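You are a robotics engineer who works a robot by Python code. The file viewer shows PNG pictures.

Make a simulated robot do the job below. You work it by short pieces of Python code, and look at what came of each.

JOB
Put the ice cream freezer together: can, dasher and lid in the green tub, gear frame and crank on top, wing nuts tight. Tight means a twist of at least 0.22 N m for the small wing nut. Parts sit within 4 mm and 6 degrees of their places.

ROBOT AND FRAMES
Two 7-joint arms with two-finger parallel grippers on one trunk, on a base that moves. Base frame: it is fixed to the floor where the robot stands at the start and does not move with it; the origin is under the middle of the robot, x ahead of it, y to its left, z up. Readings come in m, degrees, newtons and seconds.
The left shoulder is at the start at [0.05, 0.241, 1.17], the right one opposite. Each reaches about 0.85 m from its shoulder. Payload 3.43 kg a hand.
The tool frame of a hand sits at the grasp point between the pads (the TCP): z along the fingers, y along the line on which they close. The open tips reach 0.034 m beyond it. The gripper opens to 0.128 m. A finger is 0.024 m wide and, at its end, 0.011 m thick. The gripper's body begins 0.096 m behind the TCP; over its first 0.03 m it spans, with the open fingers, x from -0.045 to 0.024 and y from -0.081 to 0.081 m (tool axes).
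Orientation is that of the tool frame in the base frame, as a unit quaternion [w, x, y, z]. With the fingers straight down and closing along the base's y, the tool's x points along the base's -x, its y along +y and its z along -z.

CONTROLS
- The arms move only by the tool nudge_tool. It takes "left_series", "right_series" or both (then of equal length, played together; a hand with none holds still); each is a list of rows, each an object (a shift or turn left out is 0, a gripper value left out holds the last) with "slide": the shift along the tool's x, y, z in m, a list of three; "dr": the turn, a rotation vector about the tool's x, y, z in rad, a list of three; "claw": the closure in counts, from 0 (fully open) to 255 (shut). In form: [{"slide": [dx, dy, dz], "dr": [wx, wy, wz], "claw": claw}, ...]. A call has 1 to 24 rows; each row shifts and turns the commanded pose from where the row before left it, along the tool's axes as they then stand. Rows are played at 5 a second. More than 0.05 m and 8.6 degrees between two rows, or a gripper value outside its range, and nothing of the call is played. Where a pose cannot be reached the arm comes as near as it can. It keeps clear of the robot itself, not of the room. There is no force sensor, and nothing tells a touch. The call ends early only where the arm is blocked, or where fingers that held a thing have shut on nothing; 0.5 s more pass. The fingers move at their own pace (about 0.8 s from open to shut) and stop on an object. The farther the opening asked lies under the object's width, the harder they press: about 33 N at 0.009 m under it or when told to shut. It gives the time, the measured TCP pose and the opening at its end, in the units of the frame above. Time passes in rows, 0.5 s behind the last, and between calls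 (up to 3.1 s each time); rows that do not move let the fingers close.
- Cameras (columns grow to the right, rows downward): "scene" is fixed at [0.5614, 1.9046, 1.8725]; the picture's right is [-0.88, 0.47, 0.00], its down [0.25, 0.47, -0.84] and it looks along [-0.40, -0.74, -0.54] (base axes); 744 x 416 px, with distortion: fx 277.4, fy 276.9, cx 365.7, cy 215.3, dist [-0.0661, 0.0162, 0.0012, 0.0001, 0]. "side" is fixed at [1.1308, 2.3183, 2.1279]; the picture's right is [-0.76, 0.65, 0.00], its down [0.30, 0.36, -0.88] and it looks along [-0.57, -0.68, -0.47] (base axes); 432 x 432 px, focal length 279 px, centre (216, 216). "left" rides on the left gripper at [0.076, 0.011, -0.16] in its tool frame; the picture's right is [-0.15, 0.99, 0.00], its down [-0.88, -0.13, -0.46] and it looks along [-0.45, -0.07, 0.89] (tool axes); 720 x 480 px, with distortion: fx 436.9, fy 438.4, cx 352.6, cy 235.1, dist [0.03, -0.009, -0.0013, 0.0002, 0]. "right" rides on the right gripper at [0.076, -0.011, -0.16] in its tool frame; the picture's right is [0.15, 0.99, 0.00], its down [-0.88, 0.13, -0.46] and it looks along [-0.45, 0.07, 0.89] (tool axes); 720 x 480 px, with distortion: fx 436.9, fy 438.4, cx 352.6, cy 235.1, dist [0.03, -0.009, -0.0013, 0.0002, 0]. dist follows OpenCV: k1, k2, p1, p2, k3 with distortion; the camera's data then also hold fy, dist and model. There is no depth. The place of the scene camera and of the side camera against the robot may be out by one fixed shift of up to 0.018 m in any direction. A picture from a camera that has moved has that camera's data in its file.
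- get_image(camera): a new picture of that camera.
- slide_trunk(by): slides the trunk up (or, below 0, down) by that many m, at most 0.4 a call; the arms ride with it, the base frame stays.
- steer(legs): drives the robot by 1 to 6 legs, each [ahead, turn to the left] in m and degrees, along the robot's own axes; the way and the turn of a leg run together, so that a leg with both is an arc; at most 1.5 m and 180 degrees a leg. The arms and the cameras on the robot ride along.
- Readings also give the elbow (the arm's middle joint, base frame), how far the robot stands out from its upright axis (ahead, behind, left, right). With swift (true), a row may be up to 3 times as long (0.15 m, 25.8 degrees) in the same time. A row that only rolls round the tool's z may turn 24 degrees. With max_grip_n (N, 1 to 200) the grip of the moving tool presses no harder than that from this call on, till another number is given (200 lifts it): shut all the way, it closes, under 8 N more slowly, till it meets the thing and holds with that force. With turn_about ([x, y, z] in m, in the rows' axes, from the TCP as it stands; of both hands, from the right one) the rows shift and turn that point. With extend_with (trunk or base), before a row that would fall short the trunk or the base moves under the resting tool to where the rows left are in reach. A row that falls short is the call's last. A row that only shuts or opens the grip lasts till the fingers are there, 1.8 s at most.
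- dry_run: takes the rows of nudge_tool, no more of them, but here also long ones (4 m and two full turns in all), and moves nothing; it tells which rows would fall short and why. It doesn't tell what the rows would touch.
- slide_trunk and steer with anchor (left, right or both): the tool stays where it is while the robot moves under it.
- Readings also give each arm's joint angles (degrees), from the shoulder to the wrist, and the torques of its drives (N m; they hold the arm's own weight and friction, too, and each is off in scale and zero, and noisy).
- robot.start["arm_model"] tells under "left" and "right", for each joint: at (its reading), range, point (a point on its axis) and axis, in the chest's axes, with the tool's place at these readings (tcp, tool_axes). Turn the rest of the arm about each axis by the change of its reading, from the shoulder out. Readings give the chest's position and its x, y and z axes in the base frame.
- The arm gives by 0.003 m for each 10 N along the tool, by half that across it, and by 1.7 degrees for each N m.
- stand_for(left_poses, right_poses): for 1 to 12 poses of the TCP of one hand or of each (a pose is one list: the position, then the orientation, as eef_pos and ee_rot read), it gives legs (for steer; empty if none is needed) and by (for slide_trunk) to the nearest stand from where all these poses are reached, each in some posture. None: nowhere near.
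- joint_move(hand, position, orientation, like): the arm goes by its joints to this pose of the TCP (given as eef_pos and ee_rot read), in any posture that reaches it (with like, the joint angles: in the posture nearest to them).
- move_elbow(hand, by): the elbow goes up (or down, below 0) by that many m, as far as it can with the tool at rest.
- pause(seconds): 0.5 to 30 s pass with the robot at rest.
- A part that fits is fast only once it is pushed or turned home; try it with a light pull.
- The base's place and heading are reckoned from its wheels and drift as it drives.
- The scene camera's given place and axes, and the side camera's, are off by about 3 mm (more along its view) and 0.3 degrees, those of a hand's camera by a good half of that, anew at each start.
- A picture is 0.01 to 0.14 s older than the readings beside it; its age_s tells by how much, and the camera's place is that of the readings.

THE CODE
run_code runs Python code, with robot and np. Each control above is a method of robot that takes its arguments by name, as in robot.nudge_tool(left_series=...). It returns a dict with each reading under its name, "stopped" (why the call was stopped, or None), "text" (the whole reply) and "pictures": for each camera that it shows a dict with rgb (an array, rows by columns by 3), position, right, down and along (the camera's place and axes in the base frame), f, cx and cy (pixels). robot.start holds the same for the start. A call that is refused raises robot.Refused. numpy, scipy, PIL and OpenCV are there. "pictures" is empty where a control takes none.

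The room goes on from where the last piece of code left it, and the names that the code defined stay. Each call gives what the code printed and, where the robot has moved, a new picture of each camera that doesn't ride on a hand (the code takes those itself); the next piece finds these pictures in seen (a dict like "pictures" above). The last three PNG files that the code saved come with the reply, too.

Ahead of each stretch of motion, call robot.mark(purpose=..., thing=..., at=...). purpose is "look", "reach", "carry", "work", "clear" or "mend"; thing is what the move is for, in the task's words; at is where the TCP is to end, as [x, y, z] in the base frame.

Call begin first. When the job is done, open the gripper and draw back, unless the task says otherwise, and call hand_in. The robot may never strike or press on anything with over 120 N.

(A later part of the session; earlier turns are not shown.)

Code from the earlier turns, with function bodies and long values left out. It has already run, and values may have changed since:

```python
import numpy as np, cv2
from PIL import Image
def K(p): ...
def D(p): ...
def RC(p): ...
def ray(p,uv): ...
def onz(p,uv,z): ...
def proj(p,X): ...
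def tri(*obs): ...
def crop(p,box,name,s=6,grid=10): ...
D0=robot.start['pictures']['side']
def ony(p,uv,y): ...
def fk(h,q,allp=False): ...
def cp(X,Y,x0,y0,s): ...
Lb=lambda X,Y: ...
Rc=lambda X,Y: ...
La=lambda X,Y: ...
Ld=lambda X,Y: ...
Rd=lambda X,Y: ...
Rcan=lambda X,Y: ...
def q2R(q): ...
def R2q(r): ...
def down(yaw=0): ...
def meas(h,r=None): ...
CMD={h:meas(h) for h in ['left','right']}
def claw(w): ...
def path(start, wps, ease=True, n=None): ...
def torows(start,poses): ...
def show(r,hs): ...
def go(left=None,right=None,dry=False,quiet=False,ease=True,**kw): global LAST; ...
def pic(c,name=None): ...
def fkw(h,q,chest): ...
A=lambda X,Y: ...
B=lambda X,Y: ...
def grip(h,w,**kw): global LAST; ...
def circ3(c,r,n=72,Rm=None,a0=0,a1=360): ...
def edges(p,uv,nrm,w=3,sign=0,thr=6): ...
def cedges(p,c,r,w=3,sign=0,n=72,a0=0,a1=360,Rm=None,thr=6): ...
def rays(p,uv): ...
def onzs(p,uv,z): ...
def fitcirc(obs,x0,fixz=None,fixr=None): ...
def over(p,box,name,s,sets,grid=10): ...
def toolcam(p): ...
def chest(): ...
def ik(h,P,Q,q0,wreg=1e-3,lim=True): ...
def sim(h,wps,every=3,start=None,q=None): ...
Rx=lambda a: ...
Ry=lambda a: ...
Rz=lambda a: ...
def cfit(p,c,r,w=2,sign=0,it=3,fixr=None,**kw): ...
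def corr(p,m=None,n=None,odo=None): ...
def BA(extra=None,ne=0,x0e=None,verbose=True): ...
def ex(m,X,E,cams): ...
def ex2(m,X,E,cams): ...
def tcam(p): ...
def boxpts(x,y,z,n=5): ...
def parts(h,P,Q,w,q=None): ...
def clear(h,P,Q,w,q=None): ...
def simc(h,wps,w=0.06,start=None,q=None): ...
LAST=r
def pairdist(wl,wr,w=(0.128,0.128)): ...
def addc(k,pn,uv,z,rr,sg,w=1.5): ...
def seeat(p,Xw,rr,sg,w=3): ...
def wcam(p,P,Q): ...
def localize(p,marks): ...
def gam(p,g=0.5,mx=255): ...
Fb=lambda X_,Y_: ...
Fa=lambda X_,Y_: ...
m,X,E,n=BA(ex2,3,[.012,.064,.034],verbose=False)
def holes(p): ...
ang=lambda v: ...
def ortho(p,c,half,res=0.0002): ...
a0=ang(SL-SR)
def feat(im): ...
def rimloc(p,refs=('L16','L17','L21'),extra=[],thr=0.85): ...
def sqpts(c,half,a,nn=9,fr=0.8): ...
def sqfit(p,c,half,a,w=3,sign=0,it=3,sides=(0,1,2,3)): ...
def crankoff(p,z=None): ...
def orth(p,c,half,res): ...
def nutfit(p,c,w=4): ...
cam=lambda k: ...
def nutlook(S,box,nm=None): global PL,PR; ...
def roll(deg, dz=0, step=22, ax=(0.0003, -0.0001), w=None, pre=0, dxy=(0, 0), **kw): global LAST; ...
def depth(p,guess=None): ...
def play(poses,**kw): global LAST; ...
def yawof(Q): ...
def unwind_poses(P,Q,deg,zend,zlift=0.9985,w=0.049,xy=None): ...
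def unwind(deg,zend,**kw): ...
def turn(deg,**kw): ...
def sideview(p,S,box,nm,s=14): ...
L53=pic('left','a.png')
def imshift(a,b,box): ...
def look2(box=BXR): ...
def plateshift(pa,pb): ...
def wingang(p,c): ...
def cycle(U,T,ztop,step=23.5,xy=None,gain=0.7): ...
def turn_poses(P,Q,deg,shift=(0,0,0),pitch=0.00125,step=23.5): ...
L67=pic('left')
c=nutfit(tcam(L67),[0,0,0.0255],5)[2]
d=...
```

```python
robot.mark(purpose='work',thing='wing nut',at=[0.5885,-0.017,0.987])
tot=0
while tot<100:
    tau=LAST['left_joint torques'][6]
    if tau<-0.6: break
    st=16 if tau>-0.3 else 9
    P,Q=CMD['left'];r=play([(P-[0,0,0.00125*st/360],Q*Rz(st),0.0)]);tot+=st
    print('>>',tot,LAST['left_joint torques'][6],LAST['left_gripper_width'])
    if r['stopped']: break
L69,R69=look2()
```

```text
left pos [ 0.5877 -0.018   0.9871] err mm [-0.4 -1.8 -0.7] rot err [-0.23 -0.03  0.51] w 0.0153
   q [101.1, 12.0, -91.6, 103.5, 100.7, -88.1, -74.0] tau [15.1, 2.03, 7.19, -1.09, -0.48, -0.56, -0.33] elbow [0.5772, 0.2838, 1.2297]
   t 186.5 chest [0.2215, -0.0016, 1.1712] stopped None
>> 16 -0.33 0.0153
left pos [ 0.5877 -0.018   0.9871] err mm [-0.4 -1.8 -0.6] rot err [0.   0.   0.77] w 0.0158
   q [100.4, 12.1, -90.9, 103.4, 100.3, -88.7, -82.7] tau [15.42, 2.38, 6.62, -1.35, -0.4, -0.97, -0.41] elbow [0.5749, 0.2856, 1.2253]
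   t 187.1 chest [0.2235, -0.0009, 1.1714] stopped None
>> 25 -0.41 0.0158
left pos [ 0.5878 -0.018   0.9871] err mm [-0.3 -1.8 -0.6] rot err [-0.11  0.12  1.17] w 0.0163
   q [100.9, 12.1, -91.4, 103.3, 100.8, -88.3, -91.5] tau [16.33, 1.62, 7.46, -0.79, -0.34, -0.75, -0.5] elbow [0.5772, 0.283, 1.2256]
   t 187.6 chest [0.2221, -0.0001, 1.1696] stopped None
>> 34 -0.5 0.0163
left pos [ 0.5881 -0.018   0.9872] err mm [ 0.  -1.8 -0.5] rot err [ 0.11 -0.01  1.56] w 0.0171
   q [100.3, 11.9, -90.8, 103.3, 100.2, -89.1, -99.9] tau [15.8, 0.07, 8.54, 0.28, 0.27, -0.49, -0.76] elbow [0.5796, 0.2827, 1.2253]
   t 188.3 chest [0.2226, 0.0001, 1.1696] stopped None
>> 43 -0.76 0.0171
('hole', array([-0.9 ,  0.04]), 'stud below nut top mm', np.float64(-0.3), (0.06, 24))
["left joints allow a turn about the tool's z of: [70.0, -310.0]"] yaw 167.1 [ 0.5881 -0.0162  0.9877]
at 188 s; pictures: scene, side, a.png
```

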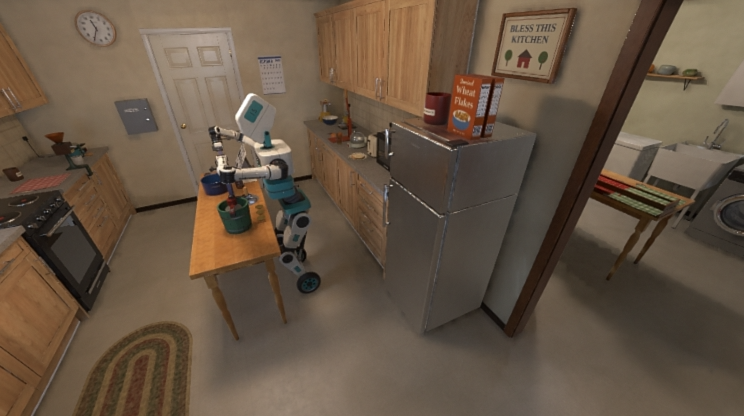

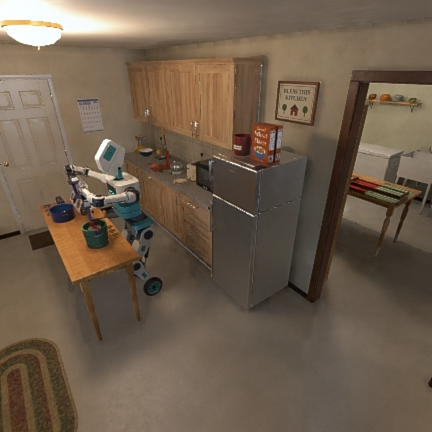

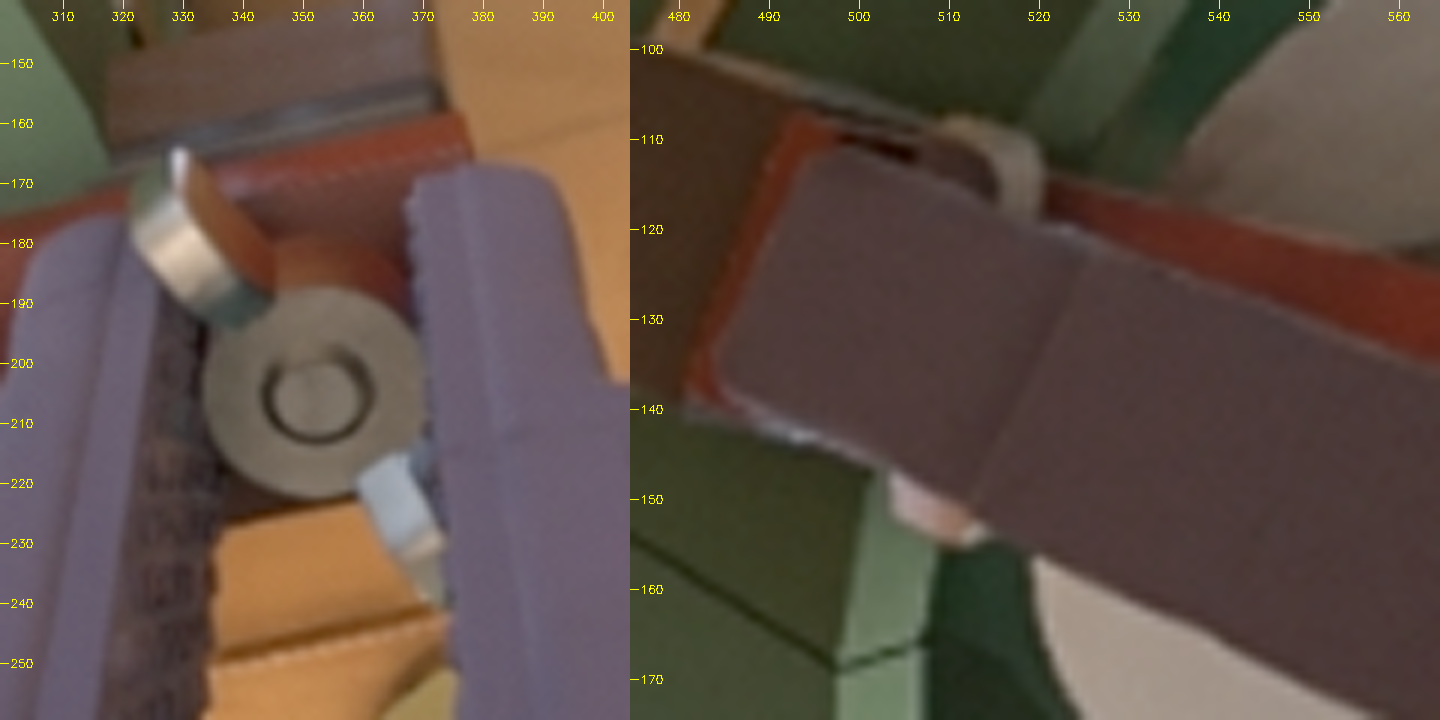

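```python
robot.mark(purpose='clear',thing='wing nut',at=[0.68,0.22,1.16])
P,Q=CMD['left'];play([(P,Q,0.040)],max_grip_n=200)
wp=[dict(p=[P[0]+0.002,P[1],1.09],b=0.04),dict(p=[0.68,0.22,1.16],w=0.128)]
simc('left',wp,0.04);r=go(left=wp,dry=True)
if 'every row is in reach' in r['text']:
    go(left=wp)
    L70=pic('left','a.png');R70=pic('right');crop(gam(R70,.8),(400,10,720,250),'b.png',4)
```

```text
left pos [ 0.5868 -0.0176  0.9869] err mm [-1.3 -1.4 -0.8] rot err [ 0.11 -0.01  0.18] w 0.0406
   q [100.3, 11.9, -90.7, 103.4, 100.2, -89.2, -101.1] tau [15.82, 0.48, 9.24, -1.62, -0.06, -0.09, -0.03] elbow [0.5723, 0.2857, 1.2239]
   t 189.0 chest [0.2225, 0.0003, 1.1696] stopped None
{'body': (0.071, 'knob', 0), 'cam': (0.175, 'sq', 0), 'fing': (0.017, 'studR', 0), 'wrist': (0.134, 'knob', 0), 'fore': (0.151, 'knob', 0)} 
  q end [ 112.   40.  -80.   88.  108. -114. -139.] min [ 102.   12.  -89.   88.  102. -114. -139.] max [ 112.   40.  -80.  103.  111.  -91. -102.]
11 rows: every row is in reach
left pos [0.6799 0.222  1.1587] err mm [-0.1  2.  -1.3] rot err [-0.24 -0.09  0.06] w 0.1278
   q [120.4, 41.4, -91.9, 88.6, 113.1, -108.2, -141.9] tau [15.47, -1.73, 7.91, -2.11, -0.08, 0.05, 0.07] elbow [0.4865, 0.4298, 1.2949]
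   t 191.6 chest [0.2224, 0.0003, 1.17] stopped None
at 192 s; pictures: scene, side, a.png, b.png
```

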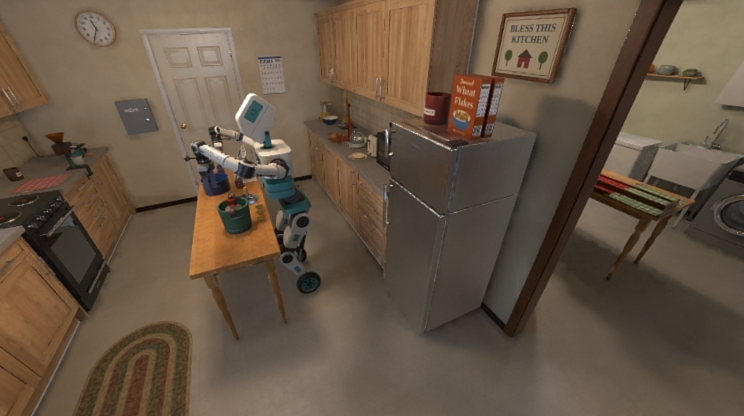

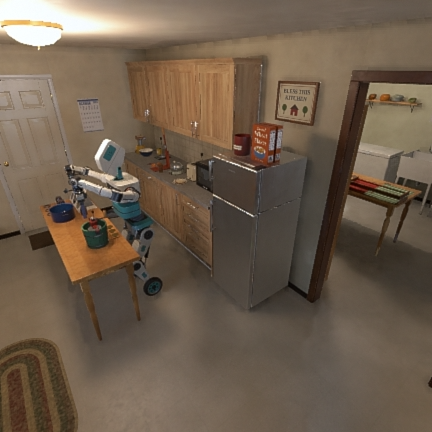

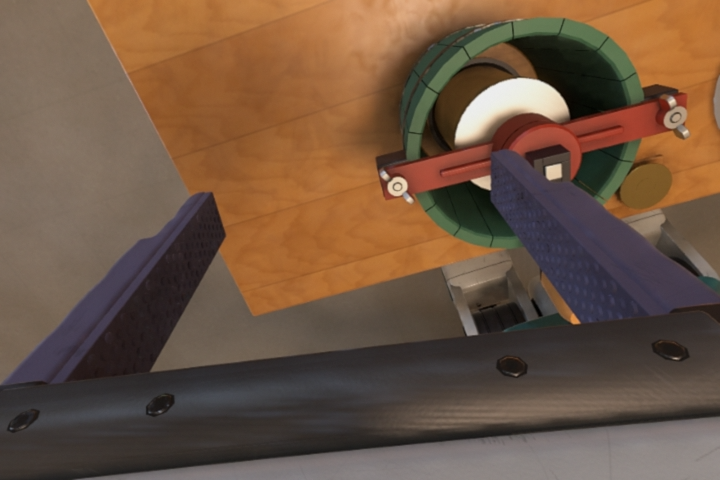

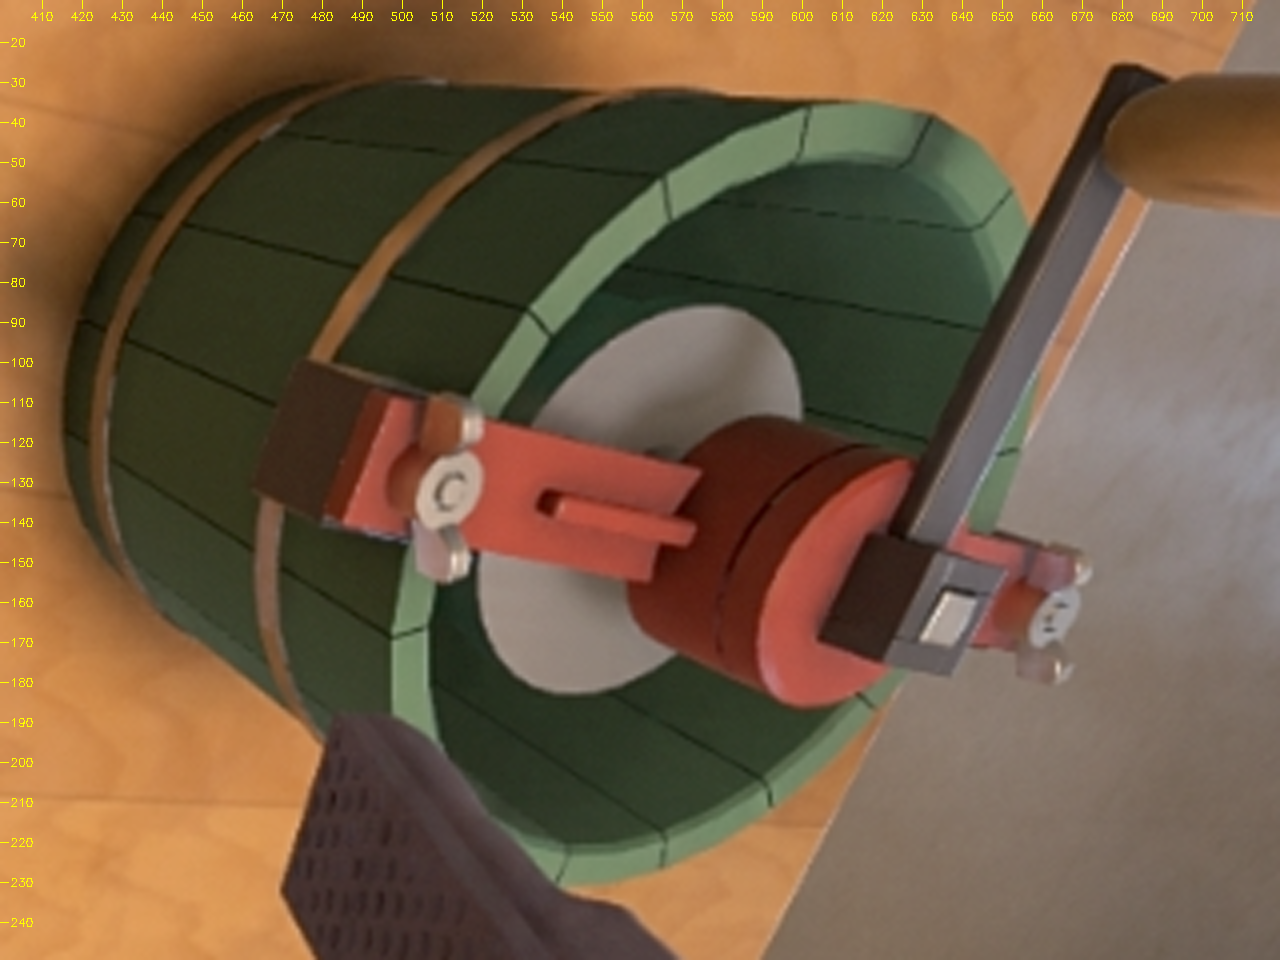

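```python
cl=corr(L70);cr=corr(R70);Z=lambda X_,Y_:cp(X_,Y_,400,10,4)
nl=seeat(cl,onz(cl,(397.5,186),0.9615),.0085,-1,2)[0];nr=seeat(cl,onz(cl,(675.5,117.5),0.9615),.0085,-1,2)[0]
NL=tri((cl,proj(cl,nl)[0]),(cr,Z(1053,617)));NR=tri((cl,proj(cl,nr)[0]),(cr,Z(449,491)));print(NL,NR)
mid=0.5*(NL[0]+NR[0]);print('tub centre',mid,'turn',ang(NL[0]-NR[0])-a0)
dr_=seeat(cr,X['disc'],.052,-1,2);e1=cedges(cl,dr_[0],.052,3,-1,30,-50,70);e2=cedges(cr,dr_[0],.052,1.5,-1,72);print('lid',fitcirc([(cl,e1),(cr,e2)],[*dr_[0],.052],fixr=.052))
print('peg',tri((cl,(553.5,171.5)),(cr,Z(948,620))))
c53=wcam(L53,*L53['tcp']);c69=wcam(L69,*L69['tcp'])
print('left nut at tight',ang(onz(c53,(383,234),.970)-onz(c53,(328,197),.970)))
Image.fromarray(np.vstack([np.hstack([orth(c53,[*nl[:2],.969],.03,.00015),orth(cl,[*nl[:2],.969],.03,.00015)]),np.hstack([orth(c69,[*nr[:2],.969],.03,.00015),orth(cl,[*nr[:2],.969],.03,.00015)])])).save('a.png')
a=crop(D0,(30,170,150,300),'b.png',6);b=crop(seen['side'],(30,170,150,300),'b.png',6);Image.fromarray(np.hstack([a,b])).save('b.png')
```

```text
(array([0.6137, 0.2045, 0.963 ]), [array([-0. ,  0.5]), array([-0.4,  0.3])]) (array([ 0.5885, -0.0165,  0.963 ]), [array([-0.1,  0.3]), array([-0.2,  0.2])])
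tub centre [0.6011 0.094  0.963 ] turn -2.9397987050442396
lid (array([0.6019, 0.0947, 0.9173, 0.052 ]), 0.14, 82)
peg (array([0.6002, 0.093 , 1.0076]), [array([-0.1,  0.6]), array([-0.4,  0.3])])
left nut at tight 26.14086622063448
at 192 s; pictures: a.png, b.png
```

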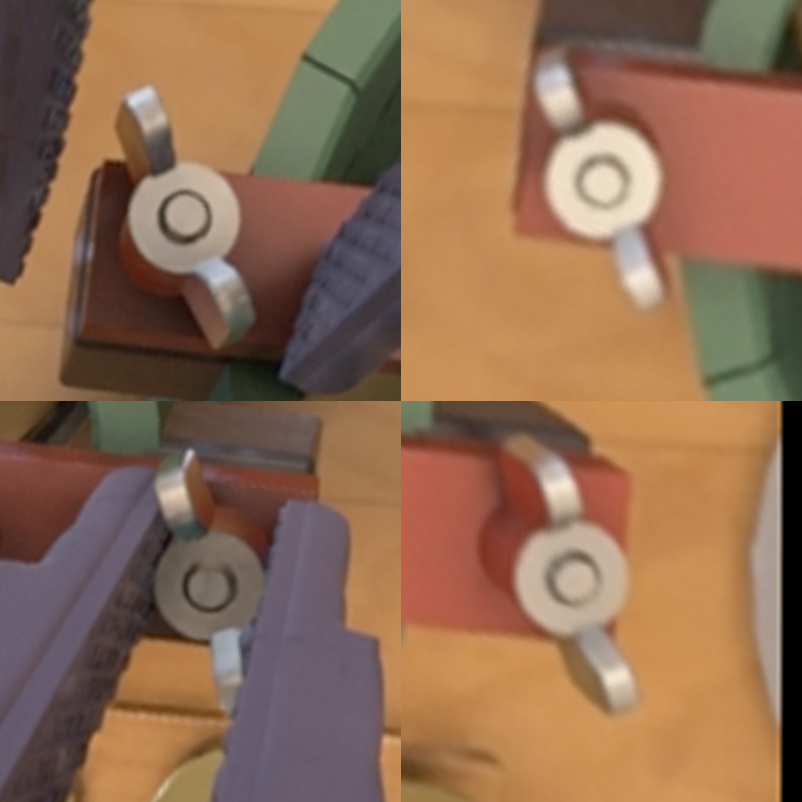

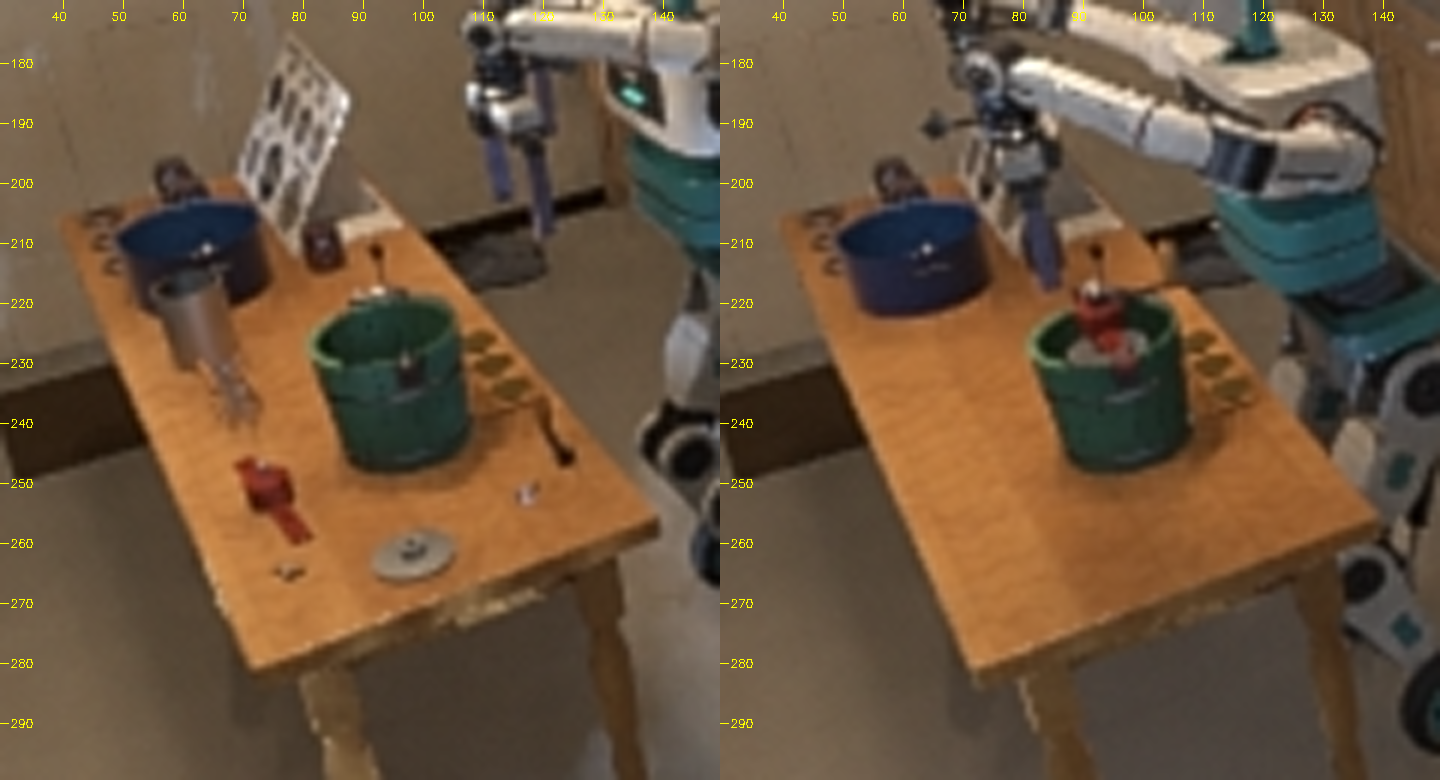

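Request:
hand_in()

```text
Handed in.
```

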